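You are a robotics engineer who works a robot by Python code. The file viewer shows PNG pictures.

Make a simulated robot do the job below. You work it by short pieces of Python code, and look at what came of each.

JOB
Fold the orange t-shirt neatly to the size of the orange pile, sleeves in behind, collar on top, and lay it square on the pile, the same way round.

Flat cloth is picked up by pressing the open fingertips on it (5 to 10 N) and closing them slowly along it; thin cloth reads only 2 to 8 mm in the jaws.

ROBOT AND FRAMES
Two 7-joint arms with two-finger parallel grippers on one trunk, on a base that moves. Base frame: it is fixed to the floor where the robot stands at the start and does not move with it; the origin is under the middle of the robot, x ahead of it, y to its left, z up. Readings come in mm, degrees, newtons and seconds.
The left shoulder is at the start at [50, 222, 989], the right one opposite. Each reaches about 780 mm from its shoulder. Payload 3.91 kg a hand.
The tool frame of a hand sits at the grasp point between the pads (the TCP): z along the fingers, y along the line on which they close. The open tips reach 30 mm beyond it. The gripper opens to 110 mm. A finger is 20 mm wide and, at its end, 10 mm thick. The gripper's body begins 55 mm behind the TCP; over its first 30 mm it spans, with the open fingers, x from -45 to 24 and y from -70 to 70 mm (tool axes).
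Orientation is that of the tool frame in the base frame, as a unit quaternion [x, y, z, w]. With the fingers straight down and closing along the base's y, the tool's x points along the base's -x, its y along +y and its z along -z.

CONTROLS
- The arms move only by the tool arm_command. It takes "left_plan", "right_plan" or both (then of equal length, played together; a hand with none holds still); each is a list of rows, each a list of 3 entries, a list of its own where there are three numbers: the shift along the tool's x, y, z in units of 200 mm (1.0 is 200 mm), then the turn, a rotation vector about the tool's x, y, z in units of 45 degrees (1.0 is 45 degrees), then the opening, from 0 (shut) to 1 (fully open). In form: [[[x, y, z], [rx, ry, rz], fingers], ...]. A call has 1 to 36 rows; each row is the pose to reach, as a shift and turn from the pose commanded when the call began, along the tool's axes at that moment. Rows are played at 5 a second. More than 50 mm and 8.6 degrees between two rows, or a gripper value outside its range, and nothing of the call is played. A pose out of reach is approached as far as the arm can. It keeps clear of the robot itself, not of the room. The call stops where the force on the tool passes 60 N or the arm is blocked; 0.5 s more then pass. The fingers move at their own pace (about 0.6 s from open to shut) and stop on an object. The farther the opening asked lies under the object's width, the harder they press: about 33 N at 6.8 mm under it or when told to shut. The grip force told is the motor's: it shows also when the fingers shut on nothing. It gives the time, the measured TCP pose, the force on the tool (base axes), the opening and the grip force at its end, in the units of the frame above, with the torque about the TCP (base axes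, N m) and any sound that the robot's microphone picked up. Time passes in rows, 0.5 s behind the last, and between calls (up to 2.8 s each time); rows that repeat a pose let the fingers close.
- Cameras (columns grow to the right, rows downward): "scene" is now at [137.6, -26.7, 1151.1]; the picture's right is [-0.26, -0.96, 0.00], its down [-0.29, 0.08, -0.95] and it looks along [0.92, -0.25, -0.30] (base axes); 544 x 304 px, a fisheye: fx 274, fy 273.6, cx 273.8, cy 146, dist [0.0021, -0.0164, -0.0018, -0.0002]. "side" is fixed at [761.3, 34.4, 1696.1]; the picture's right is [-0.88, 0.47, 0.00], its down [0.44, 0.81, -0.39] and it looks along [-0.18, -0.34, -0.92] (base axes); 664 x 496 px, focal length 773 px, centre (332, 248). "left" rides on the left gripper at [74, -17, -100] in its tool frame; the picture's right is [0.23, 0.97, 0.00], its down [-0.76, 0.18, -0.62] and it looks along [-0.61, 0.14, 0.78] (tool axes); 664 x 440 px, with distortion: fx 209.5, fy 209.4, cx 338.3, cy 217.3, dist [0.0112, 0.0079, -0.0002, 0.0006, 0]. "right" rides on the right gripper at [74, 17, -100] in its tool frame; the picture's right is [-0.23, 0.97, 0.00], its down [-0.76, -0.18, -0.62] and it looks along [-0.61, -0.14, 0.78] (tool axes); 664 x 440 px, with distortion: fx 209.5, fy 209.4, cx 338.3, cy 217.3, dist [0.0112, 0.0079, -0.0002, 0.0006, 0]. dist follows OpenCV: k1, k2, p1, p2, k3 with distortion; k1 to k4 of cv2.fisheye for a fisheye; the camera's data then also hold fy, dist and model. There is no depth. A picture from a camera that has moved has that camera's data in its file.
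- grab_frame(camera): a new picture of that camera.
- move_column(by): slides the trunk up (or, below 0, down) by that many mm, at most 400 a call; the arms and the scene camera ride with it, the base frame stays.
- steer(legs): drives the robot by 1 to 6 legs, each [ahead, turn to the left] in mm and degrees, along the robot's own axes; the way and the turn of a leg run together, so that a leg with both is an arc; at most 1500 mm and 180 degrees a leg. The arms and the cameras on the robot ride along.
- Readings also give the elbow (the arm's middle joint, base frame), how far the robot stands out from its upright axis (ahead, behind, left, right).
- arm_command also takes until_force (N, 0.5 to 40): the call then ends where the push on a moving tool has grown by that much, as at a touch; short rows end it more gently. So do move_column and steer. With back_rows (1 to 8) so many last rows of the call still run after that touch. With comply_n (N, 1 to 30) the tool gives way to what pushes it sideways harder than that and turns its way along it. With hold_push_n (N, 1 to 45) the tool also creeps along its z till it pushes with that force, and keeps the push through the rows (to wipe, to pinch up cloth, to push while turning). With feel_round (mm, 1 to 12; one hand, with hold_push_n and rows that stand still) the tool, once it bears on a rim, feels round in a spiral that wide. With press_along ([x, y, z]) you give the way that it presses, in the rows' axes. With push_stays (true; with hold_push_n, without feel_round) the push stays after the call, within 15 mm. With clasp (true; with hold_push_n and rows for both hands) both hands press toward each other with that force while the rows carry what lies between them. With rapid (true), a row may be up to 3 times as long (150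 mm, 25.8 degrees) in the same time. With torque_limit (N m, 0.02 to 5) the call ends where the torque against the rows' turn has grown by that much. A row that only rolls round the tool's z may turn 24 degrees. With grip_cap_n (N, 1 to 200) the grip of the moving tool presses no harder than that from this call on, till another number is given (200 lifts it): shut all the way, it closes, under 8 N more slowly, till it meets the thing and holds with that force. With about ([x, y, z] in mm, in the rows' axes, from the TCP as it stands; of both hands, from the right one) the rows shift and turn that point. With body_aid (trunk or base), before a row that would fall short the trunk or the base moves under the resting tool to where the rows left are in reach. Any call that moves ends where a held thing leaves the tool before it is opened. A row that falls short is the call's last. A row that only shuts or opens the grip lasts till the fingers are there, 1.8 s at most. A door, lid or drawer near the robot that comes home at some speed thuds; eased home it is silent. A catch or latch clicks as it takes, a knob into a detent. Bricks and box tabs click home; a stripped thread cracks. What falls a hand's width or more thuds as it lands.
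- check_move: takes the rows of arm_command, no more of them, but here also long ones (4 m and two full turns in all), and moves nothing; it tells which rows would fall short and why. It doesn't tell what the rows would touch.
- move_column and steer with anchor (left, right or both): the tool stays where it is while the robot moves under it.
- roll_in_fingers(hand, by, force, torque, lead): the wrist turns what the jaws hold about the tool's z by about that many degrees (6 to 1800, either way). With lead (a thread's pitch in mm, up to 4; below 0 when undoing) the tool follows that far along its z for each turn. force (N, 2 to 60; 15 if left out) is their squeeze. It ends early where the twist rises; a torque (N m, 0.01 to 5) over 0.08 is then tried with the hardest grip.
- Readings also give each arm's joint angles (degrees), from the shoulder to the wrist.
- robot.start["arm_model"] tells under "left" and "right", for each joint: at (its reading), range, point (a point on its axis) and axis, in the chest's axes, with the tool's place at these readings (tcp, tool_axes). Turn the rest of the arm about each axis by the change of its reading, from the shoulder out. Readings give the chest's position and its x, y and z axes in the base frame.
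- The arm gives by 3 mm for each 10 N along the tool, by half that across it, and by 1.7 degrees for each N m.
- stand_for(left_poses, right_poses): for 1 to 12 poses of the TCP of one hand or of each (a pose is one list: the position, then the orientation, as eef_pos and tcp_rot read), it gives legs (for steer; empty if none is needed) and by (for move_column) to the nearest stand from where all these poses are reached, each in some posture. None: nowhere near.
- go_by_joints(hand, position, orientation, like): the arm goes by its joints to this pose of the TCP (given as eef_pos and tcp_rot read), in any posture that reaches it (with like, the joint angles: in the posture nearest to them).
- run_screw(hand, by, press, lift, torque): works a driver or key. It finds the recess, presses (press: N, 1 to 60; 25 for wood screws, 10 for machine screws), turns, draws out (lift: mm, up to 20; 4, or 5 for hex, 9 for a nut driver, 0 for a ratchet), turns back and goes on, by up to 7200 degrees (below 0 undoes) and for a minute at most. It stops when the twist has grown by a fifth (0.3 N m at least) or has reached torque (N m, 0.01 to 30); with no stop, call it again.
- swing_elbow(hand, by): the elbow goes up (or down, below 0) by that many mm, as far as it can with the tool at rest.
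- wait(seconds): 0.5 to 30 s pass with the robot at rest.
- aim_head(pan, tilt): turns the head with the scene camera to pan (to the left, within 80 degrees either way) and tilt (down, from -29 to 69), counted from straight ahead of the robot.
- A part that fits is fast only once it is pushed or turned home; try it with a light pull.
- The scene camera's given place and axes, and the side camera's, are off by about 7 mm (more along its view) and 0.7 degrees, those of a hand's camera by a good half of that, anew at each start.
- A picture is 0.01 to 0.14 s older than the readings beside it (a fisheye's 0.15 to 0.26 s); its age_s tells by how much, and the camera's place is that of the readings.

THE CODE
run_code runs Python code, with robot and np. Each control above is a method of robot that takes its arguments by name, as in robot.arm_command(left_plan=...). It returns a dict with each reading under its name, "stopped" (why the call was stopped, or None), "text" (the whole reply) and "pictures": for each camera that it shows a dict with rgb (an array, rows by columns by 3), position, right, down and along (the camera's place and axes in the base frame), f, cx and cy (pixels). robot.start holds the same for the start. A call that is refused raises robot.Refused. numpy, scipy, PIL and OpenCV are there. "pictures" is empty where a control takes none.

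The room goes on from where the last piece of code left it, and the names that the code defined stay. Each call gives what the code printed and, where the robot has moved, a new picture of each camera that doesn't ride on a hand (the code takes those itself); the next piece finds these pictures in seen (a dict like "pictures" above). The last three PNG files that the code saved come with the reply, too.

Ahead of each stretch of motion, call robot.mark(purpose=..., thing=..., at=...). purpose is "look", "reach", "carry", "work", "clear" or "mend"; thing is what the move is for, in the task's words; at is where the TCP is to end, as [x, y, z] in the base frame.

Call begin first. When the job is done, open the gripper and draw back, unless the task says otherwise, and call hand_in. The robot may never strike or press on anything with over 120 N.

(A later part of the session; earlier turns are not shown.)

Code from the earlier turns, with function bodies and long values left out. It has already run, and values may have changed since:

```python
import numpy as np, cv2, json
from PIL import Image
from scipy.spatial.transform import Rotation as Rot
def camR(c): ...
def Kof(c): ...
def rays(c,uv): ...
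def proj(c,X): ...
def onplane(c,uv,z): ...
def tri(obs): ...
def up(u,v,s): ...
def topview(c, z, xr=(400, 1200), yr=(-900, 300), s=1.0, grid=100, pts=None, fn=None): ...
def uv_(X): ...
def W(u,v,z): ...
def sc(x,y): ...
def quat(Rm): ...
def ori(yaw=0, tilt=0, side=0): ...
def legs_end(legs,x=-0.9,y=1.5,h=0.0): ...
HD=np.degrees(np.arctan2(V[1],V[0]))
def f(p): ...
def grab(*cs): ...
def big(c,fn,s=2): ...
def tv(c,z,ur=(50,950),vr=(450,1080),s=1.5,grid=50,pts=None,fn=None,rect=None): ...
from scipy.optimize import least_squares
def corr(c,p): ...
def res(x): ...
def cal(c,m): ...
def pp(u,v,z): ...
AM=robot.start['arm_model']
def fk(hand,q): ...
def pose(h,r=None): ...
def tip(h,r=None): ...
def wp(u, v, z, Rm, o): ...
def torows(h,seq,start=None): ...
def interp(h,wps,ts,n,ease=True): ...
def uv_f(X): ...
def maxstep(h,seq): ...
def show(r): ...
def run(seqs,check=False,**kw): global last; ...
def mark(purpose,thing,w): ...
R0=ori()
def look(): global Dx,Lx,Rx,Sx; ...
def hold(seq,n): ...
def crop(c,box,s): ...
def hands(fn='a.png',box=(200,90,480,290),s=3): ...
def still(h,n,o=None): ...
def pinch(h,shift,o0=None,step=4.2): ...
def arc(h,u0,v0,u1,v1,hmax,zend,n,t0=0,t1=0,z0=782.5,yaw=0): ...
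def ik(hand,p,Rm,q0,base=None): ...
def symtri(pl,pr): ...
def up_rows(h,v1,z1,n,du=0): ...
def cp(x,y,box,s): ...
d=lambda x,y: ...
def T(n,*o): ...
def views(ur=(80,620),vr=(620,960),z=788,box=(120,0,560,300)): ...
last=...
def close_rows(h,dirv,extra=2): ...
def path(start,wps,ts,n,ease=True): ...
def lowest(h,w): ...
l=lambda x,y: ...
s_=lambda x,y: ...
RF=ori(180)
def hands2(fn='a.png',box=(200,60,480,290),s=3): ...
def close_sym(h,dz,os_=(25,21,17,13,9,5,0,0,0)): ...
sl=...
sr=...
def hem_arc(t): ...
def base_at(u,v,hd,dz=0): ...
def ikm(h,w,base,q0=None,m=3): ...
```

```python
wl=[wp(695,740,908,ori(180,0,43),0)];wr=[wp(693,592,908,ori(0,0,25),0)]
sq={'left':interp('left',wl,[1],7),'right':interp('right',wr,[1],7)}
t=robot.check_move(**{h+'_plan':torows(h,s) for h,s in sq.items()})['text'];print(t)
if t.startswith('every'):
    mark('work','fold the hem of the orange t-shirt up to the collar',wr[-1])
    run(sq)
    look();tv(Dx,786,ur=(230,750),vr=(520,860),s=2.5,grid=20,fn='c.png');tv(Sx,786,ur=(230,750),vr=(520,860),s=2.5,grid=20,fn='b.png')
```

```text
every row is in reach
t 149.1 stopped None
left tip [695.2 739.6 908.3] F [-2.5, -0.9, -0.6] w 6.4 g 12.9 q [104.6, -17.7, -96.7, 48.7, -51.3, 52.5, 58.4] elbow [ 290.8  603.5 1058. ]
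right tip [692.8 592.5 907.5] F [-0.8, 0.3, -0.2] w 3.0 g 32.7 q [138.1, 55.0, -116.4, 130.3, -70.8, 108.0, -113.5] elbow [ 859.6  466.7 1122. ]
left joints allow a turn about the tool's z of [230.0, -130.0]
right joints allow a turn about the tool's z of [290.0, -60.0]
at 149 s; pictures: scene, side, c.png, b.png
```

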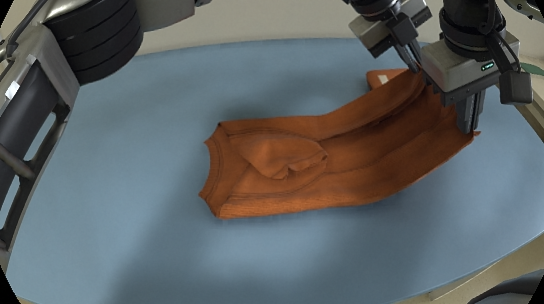

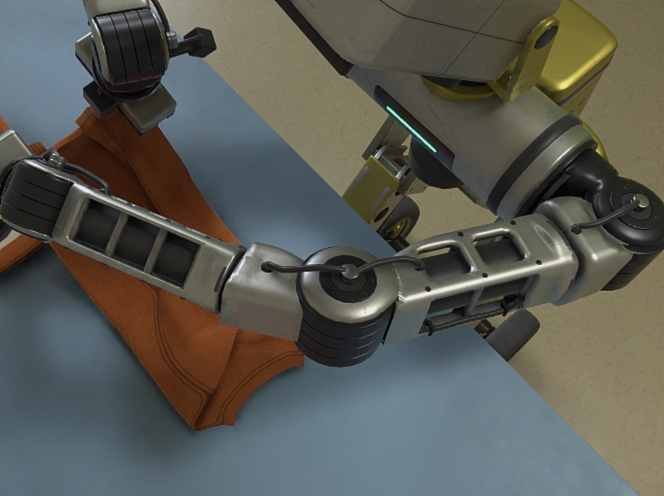

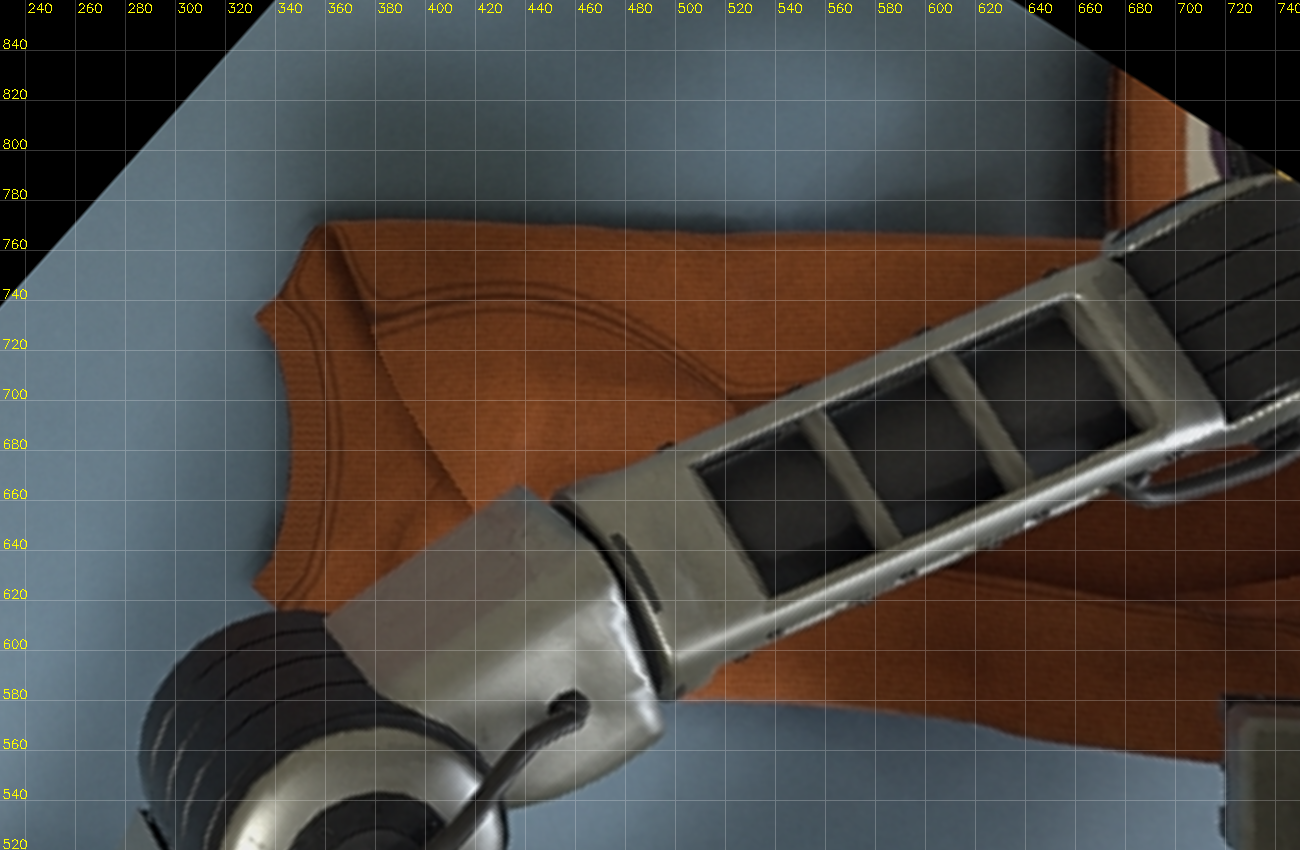

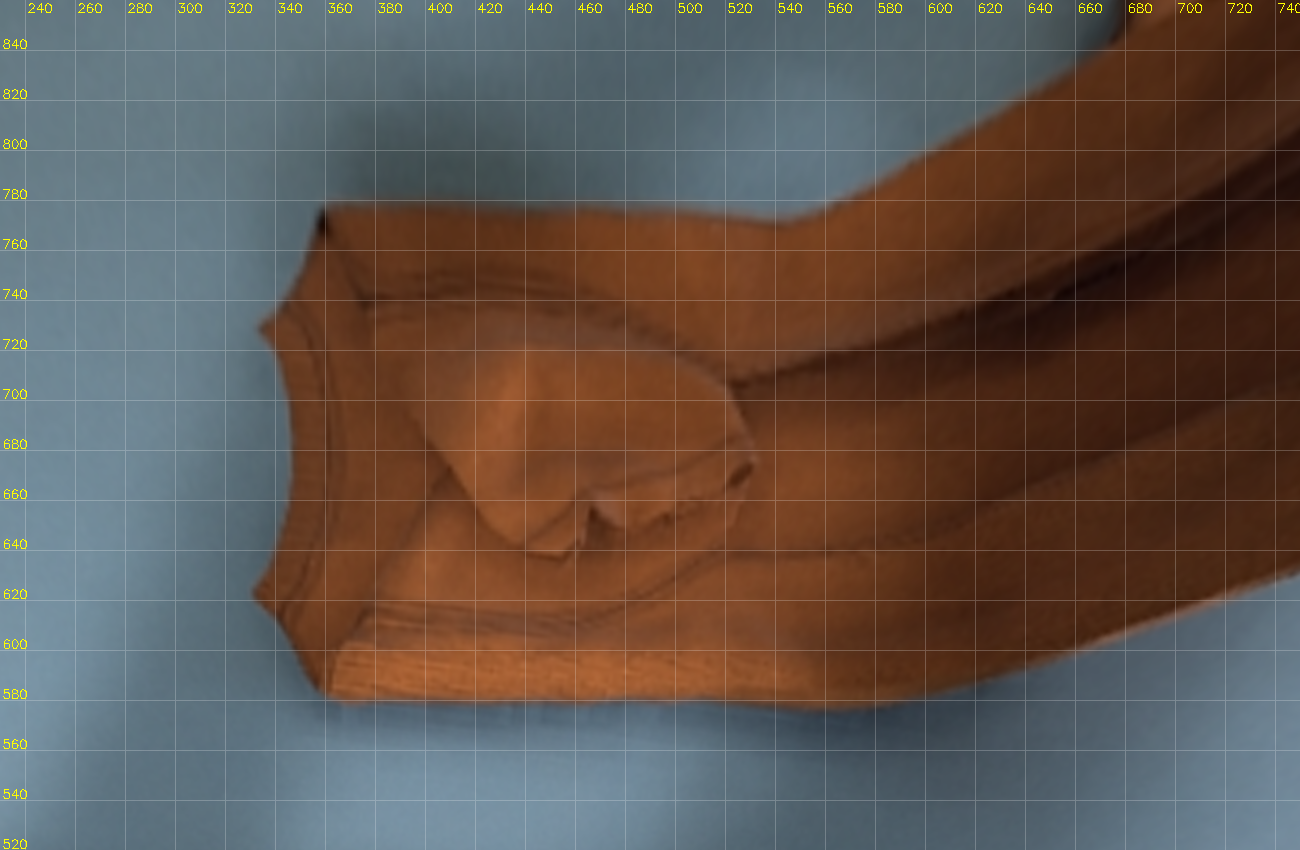

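```python
def hem_arc(t):
    pts=[(620,935,28,2),(545,942,31,5),(467,921,t-6,8),(422,878,t-2,10.5),(406,832,t,10.5)]
    wl=[wp(u+2,740+dv,z,ori(180,0,45),0) for u,z,s,dv in pts];wr=[wp(u,592+dv,z,ori(0,0,s),0) for u,z,s,dv in pts]
    ts=[1.1,2.1,3.2,4.1,4.9]
    return {'left':interp('left',wl,ts,17),'right':interp('right',wr,ts,17)}
for t in (45,42,39):
    sq=hem_arc(t);txt=robot.check_move(**{h+'_plan':torows(h,s) for h,s in sq.items()})['text'];print(t,txt)
    if txt.startswith('every'): break
if txt.startswith('every'):
    mark('work','fold the hem of the orange t-shirt up to the collar',sq['right'][-1])
    run(sq)
    look();tv(Dx,795,ur=(230,650),vr=(520,860),s=2.5,grid=20,fn='c.png');tv(Sx,795,ur=(230,650),vr=(520,860),s=2.5,grid=20,fn='b.png');hands2('a.png',box=(100,0,560,300),s=2)
```

```text
45 every row is in reach
t 153.1 stopped None
left tip [407.7 751.1 831.8] F [-2.9, 0.5, -0.5] w 6.2 g 12.7 q [96.4, 36.7, -99.0, 95.6, -55.1, 48.3, 45.0] elbow [  19.7  581.9 1014. ]
right tip [405.3 603.4 832.1] F [-0.3, -0.5, 0.4] w 3.0 g 32.9 q [121.5, -20.9, -117.8, 83.7, -53.2, 104.4, -93.4] elbow [ 503.  571. 1123.]
left joints allow a turn about the tool's z of [220.0, -170.0]
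right joints allow a turn about the tool's z of [0.0, -80.0]
at 153 s; pictures: scene, side, c.png, b.png, a.png
```

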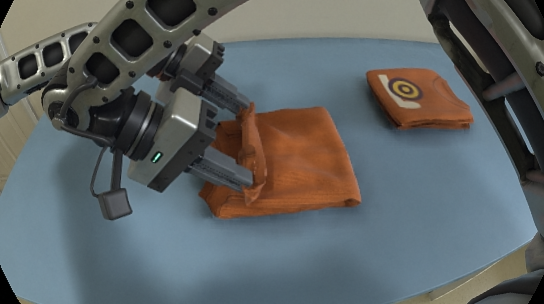

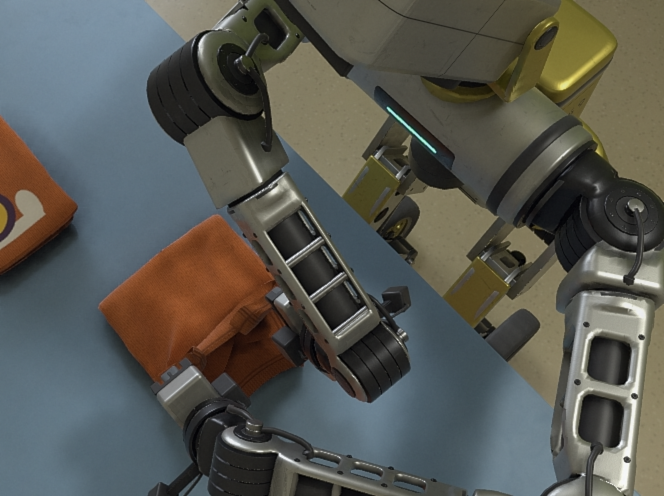

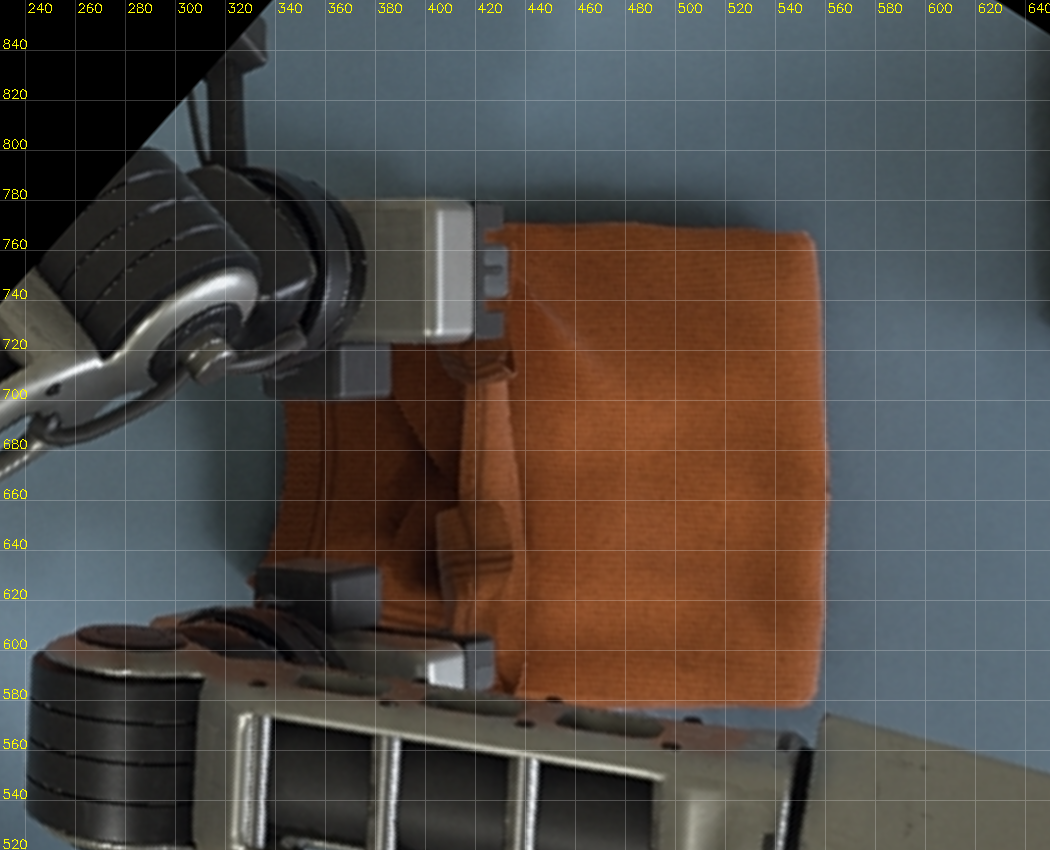

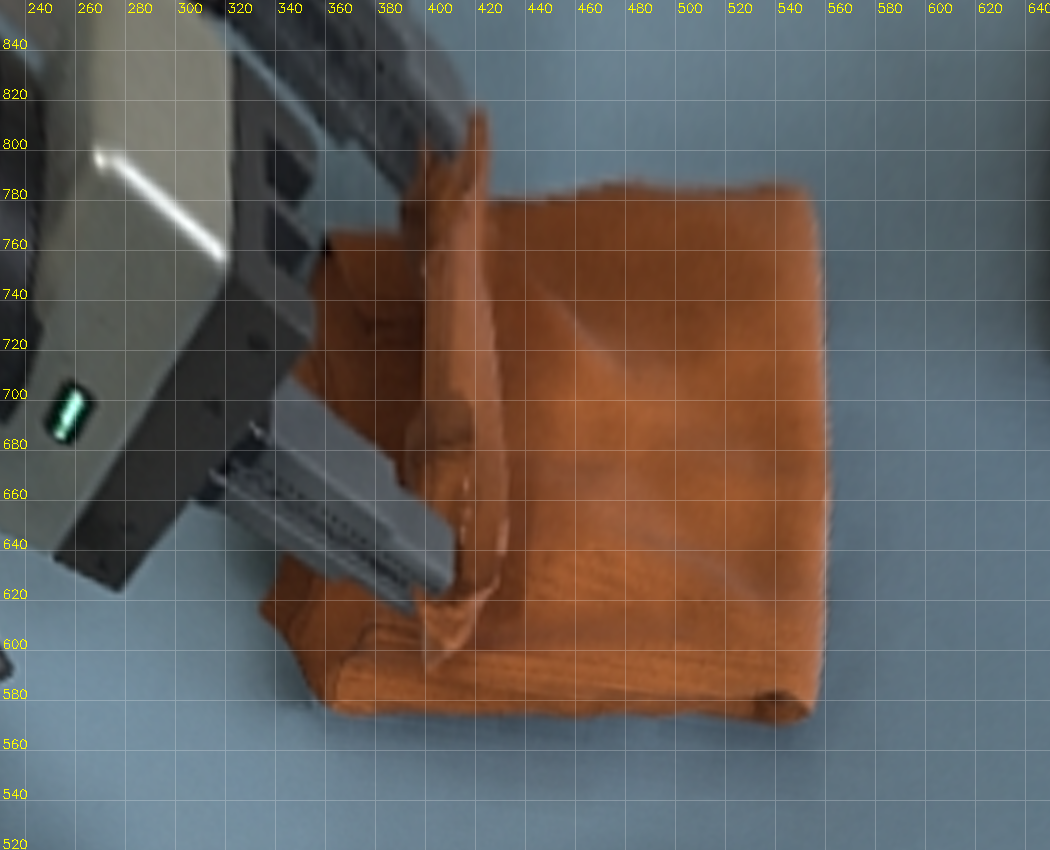

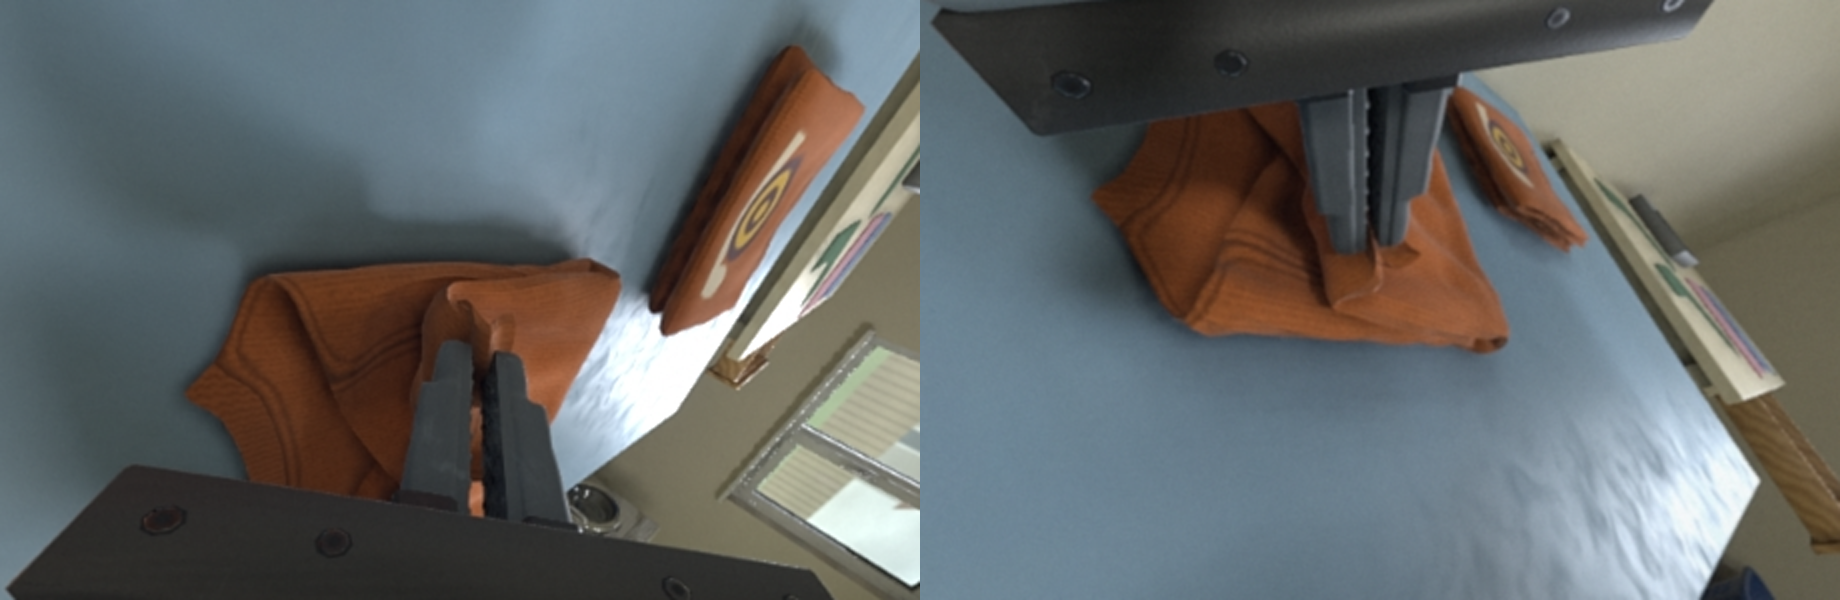

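```python
def rel(t):
    pts=[(402,841,0),(396,843,0),(391,838,0),(388,830,0),(386,826,0),(385,826,13),(383,828,26),(378,833,26),(370,845,26),(366,862,26),(372,880,26)]
    sides_r=[45,44.5,t+1,t,t,t,t,t-3,t-9,t-16,t-23];sides_l=[47,50,53,55,56,56,56,51,44,36,28]
    return {'left':[wp(u+2,751,z,ori(180,0,s),o) for (u,z,o),s in zip(pts,sides_l)],'right':[wp(u,603,z,ori(0,0,s),o) for (u,z,o),s in zip(pts,sides_r)]}
for t in (45,43,41,39):
    sq=rel(t);txt=robot.check_move(**{h+'_plan':torows(h,s) for h,s in sq.items()})['text'];print(t,txt,maxstep('left',sq['left']),maxstep('right',sq['right']),lowest('left',sq['left'][4]))
    if txt.startswith('every'): break
```

```text
45 every row is in reach (np.float64(22.35968360353608), np.float64(7.999999999999998)) (np.float64(21.676238048290514), np.float64(7.000000000000002)) (array([277., 706., 814.]), array([271., 825., 860.]))
at 153 s; pictures: scene, side
```

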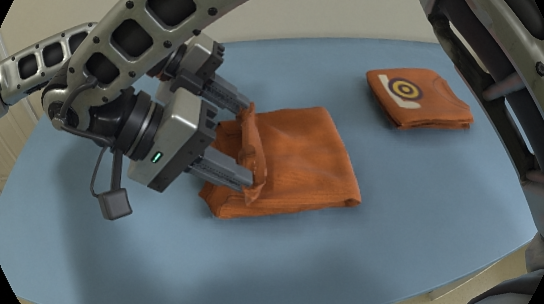

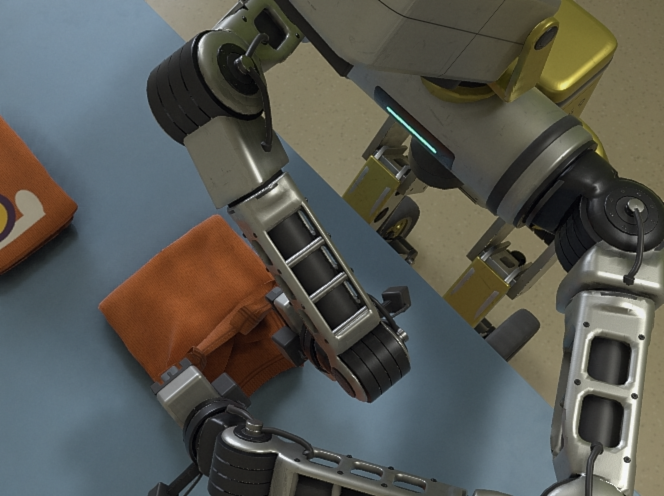

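```python
mark('work','lay the hem of the orange t-shirt down and let go',sq['right'][-1])
run(sq)
look();tv(Dx,795,ur=(230,650),vr=(520,860),s=2.5,grid=20,fn='c.png');tv(Sx,795,ur=(230,650),vr=(520,860),s=2.5,grid=20,fn='b.png');hands2('a.png',box=(100,0,560,300),s=2)
```

```text
t 161.1 stopped None
left tip [374.  751.2 880.3] F [-2.1, 0.5, -1.5] w 26.2 g 0.1 q [110.6, 32.4, -102.3, 92.2, -56.9, 65.3, 53.9] elbow [  38.6  579.5 1077. ]
right tip [371.7 602.5 881.2] F [-1.1, -0.1, 0.6] w 26.0 g 0.0 q [121.2, -6.6, -100.5, 90.4, -58.3, 99.6, -89.3] elbow [ 571.7  587.8 1138. ]
left joints allow a turn about the tool's z of [230.0, -150.0]
right joints allow a turn about the tool's z of [120.0, -90.0]
at 161 s; pictures: scene, side, c.png, b.png, a.png
```

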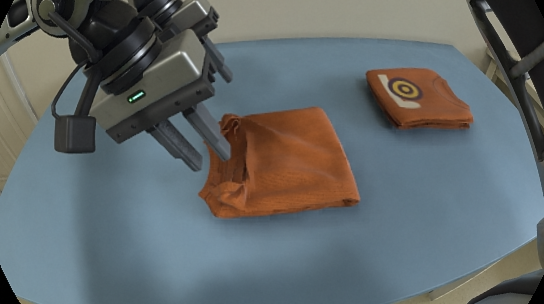

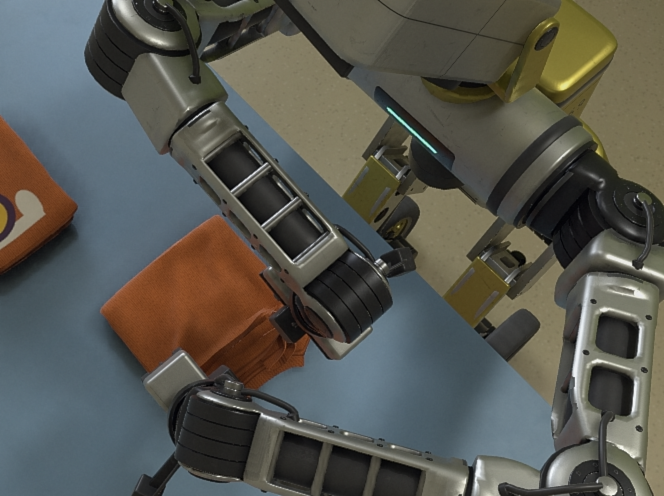

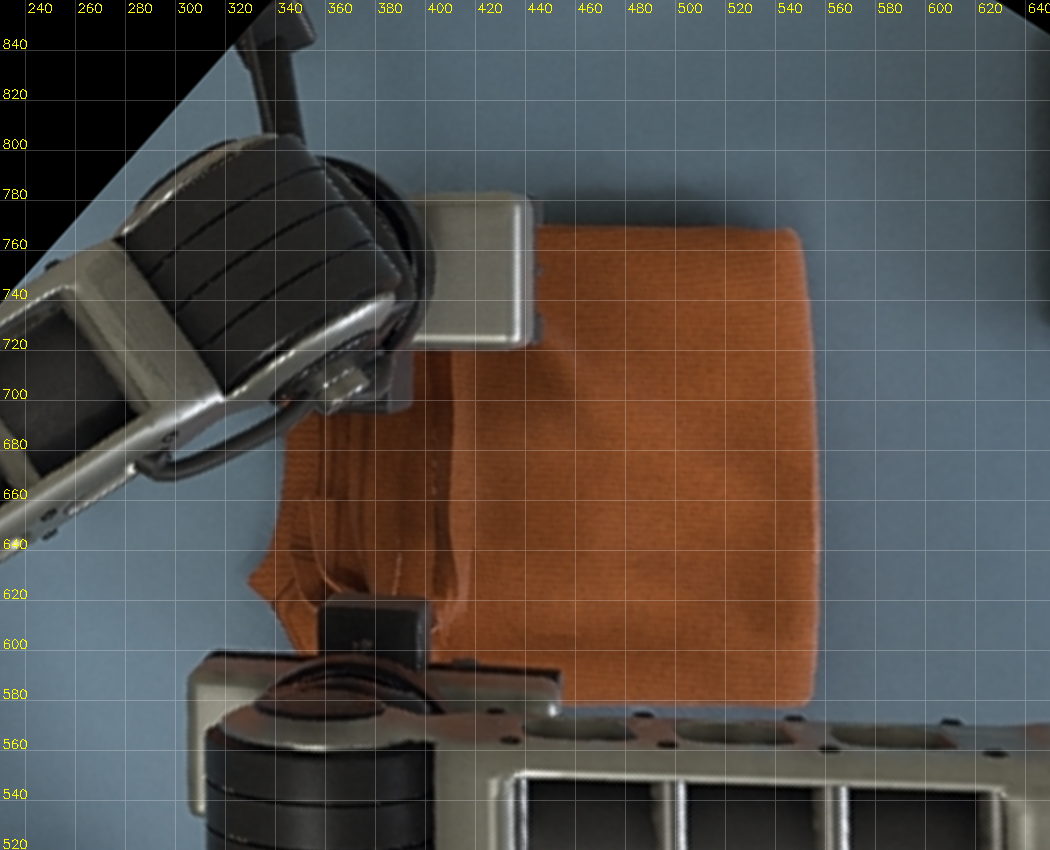

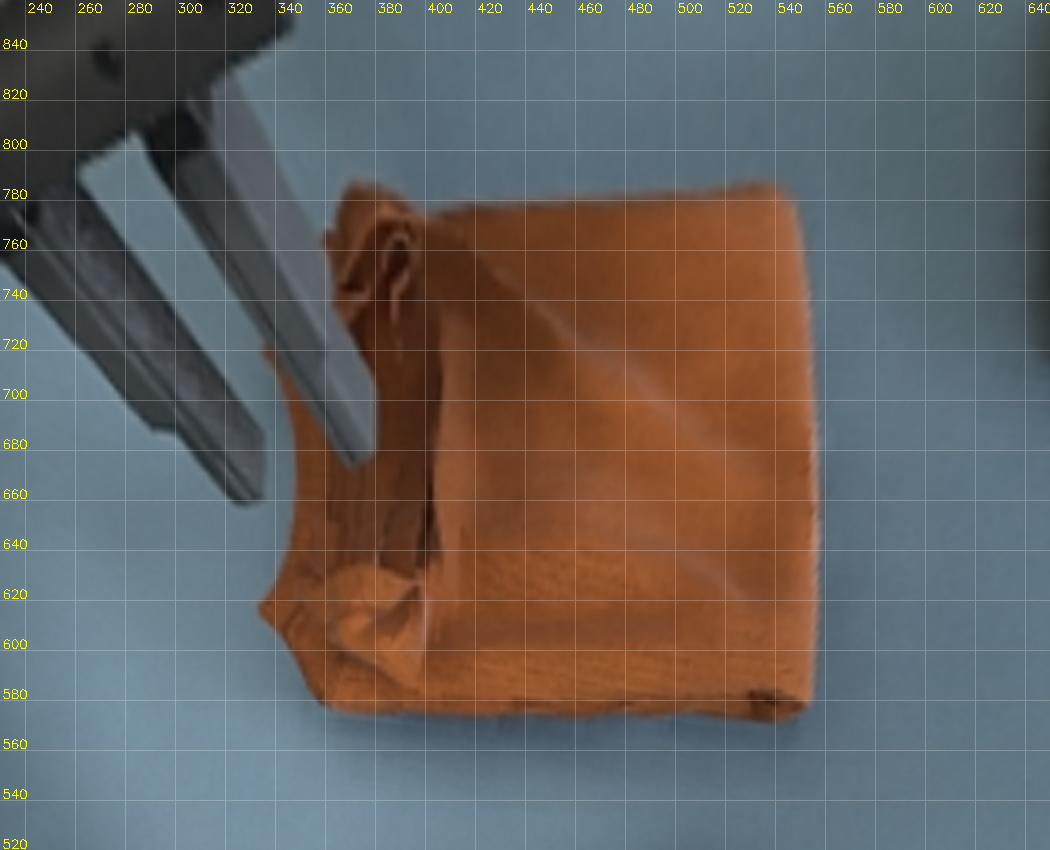

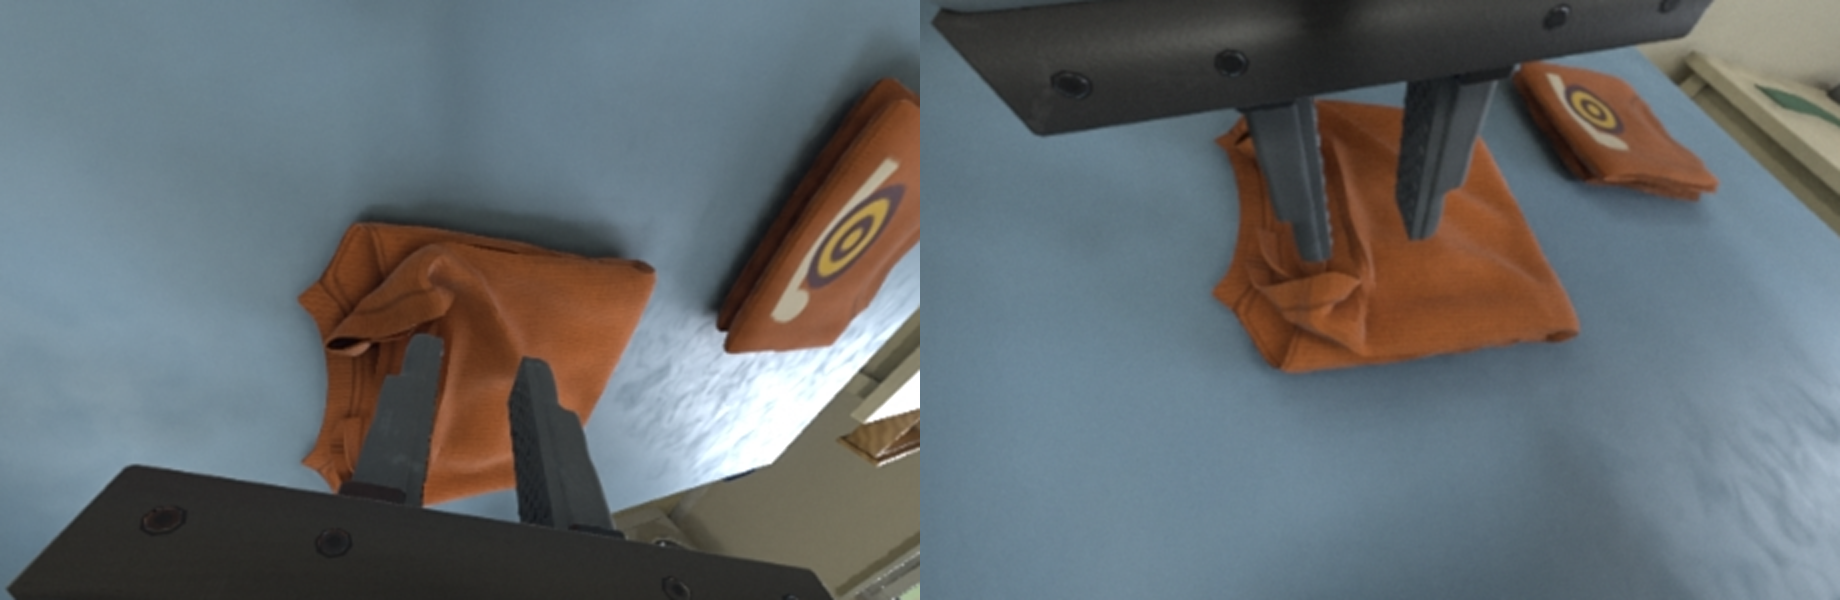

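```python
Image.fromarray(crop(Lx,(235,95,365,265),6)).save('a.png')
Image.fromarray(crop(Rx,(305,100,435,260),6)[::-1,::-1]).save('b.png')
Image.fromarray(crop(Sx,(190,105,290,225),9)).save('c.png')
```

```text
at 161 s; pictures: a.png, b.png, c.png
```

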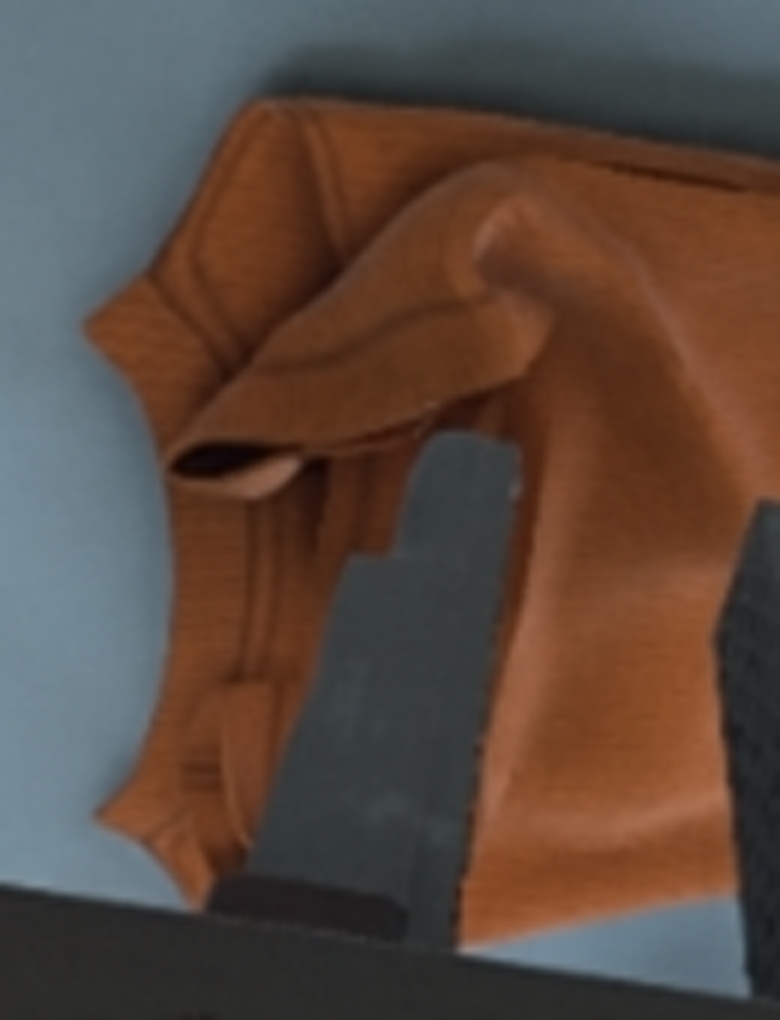

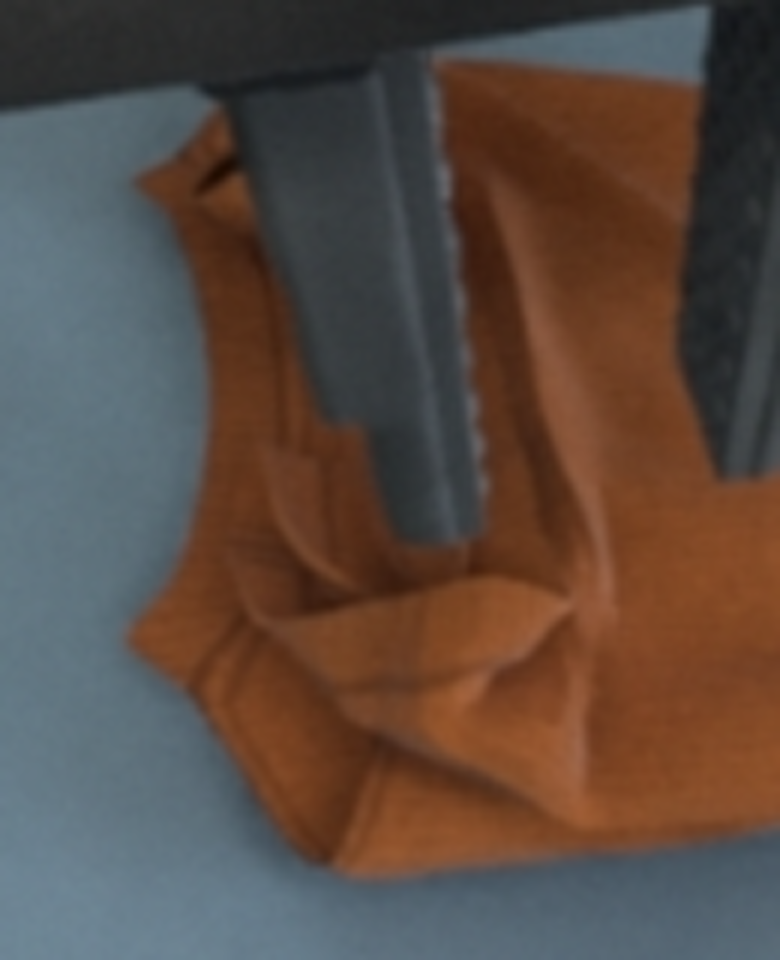

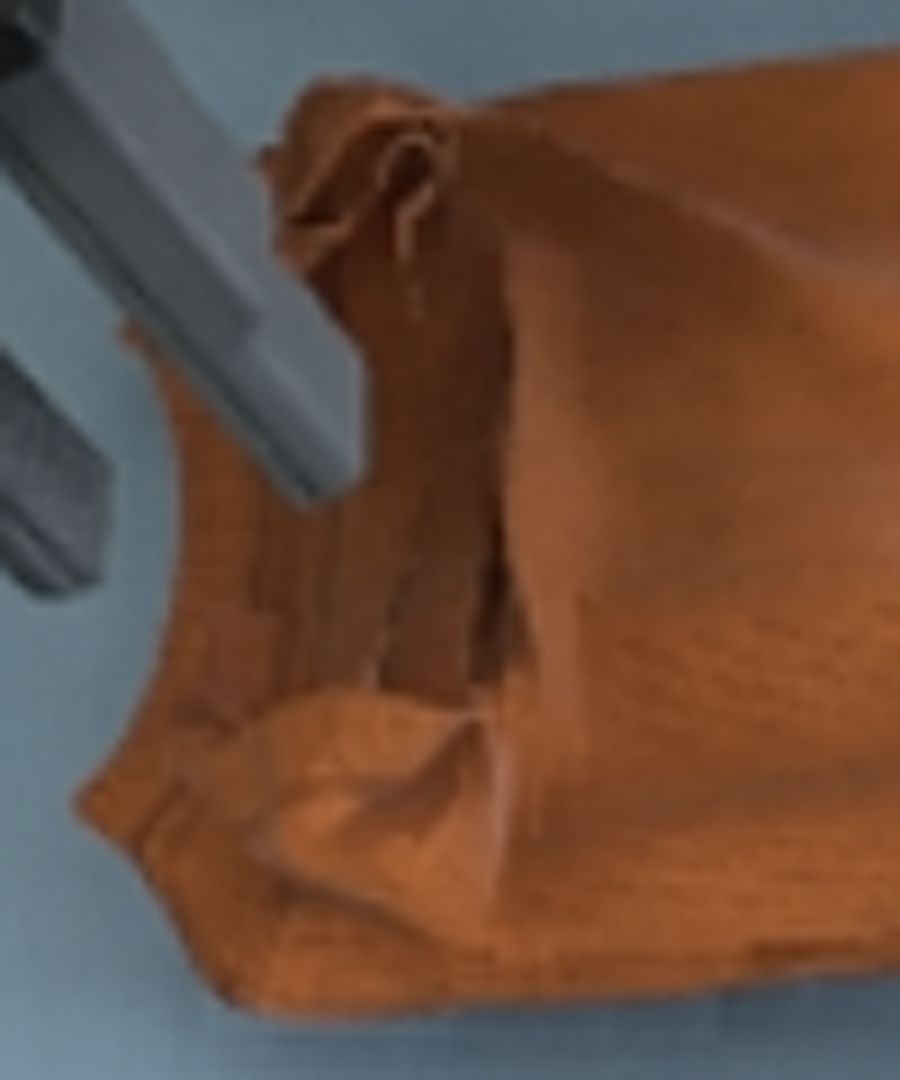

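```python
l=lambda x,y:(Lx,cp(x,y,(235,95),6));s_=lambda x,y:(Sx,cp(x,y,(190,105),9))
rr=lambda x,y:(Rx,cp(779-x,959-y,(305,100),6))
T('near tip',rr(572,602),s_(485,714))
T('near base right',rr(580,820),s_(490,945))
T('near hem top',rr(490,578),s_(350,690))
T('near hem left',rr(262,622),s_(232,735))
T('near ruck',rr(612,600),s_(555,700))
T('near neck',rr(128,637),s_(72,803),l(95,820))
T('far tip',l(553,320),s_(462,115))
T('far hem left',l(168,470),s_(278,222))
T('far pleat end',l(300,460),s_(345,228))
T('far outer',l(490,162),s_(345,78))
T('near flap edge',l(225,685),rr(265,447))
T('ruck mid',rr(490,178),s_(505,240))
Image.fromarray(np.hstack([tv(Rx,812,ur=(320,450),vr=(565,695),s=6,grid=10),tv(Lx,812,ur=(320,450),vr=(660,790),s=6,grid=10)])).save('a.png')
```

```text
near tip [399.6 612.8 813.8] [0.2, 0.2]
near base right [397.6 580.7 802.2] [0.2, 0.2]
near hem top [381.1 612.6 823.4] [0.3, 0.3]
near hem left [355.5 628.1 787.5] [4.0, 4.0]
near ruck [409.6 615.2 810.9] [1.2, 1.2]
near neck [330.4 624.8 783. ] [1.2, 0.6, 0.6]
far tip [398.5 748.6 812.3] [2.6, 2.6]
far hem left [352.2 723.9 809.5] [14.9, 14.9]
far pleat end [368.7 723.1 807.4] [10.4, 10.4]
far outer [379.9 769.6 809.5] [1.8, 1.8]
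near flap edge [355.2 660.1 786.9] [1.2, 1.2]
ruck mid [407.2 718.8 808.8] [0.3, 0.3]
at 161 s; pictures: a.png
```

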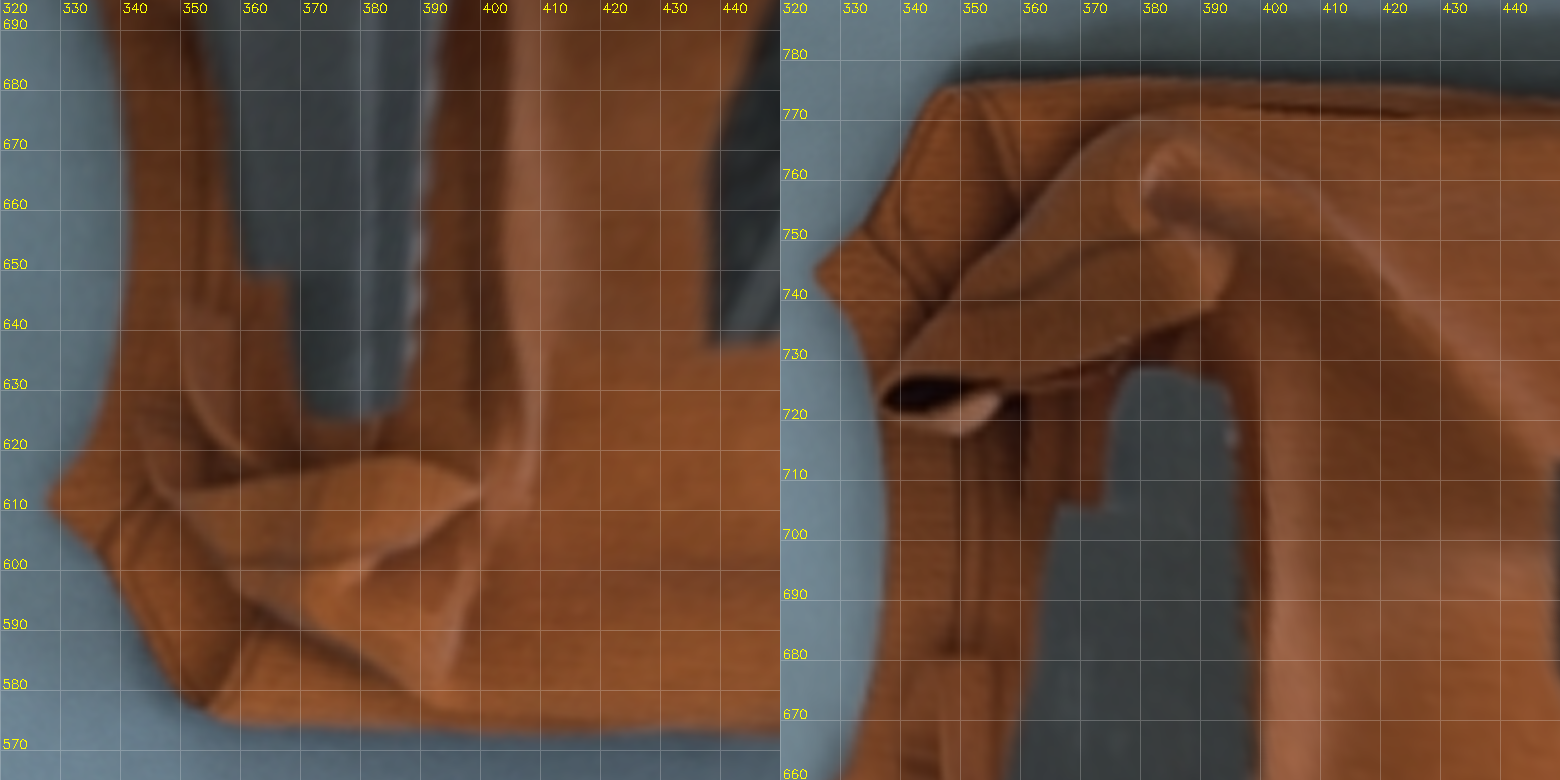

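```python
wr=[wp(385,630,845,ori(0,0,4),6),wp(386,633,818,R0,0),wp(386,632,804.5,R0,0),wp(376,615,804,R0,0),wp(360,592,803.5,R0,0),wp(342,570,803,R0,0),wp(334,560,815,R0,0),wp(338,556,850,R0,0)]
wl=[wp(378,785,865,ori(180,0,10),10),wp(378,790,858,RF,0),wp(378,790,856,RF,0),wp(378,785,854,RF,0),wp(378,765,852,RF,0),wp(378,738,848,RF,0),wp(378,722,840,RF,0),wp(378,713,830,RF,0)]
ts=[3,5,6.5,8.5,11.3,14,15.5,17]
sq={'left':interp('left',wl,ts,17,ease=False),'right':interp('right',wr,ts,17,ease=False)}
run(sq,check=True);print([int(uv_f(a[0]-b[0])[1]) for a,b in zip(sq['left'],sq['right'])])
```

```text
left 17 [16.6  6. ]
right 17 [27.1  6.1]
every row is in reach
[151, 153, 154, 156, 156, 157, 159, 166, 171, 173, 173, 172, 170, 168, 164, 160, 156]
at 161 s; pictures: scene, side
```

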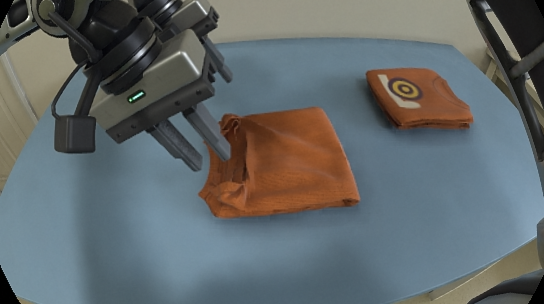

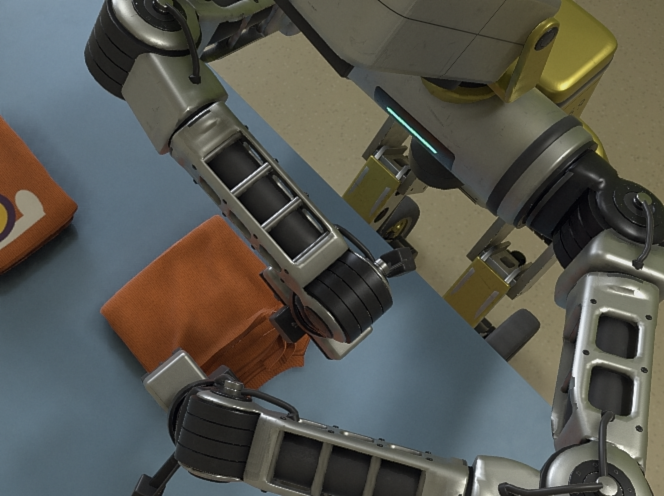

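```python
mark('mend','near hem corner of the orange t-shirt',wr[5])
run(sq)
look()
Image.fromarray(crop(Lx,(200,60,460,290),4)).save('a.png')
Image.fromarray(crop(Rx,(220,60,480,290),4)[::-1,::-1]).save('b.png')
Image.fromarray(crop(Sx,(170,90,380,235),6)).save('c.png')
```

```text
t 165.0 stopped None
left tip [377.6 712.  830.3] F [-0.9, -0.2, -0.5] w 0.0 g 25.4 q [116.1, 15.5, -111.2, 93.4, -64.9, 76.3, 70.0] elbow [ 120.2  598.4 1111. ]
right tip [338.6 556.2 849.4] F [-0.4, -0.2, 0.7] w 0.0 g 24.8 q [116.5, 2.5, -95.3, 109.2, -65.7, 78.0, -77.1] elbow [ 619.3  602.3 1121. ]
left joints allow a turn about the tool's z of [240.0, -130.0]
right joints allow a turn about the tool's z of [180.0, -100.0]
at 165 s; pictures: scene, side, a.png, b.png, c.png
```

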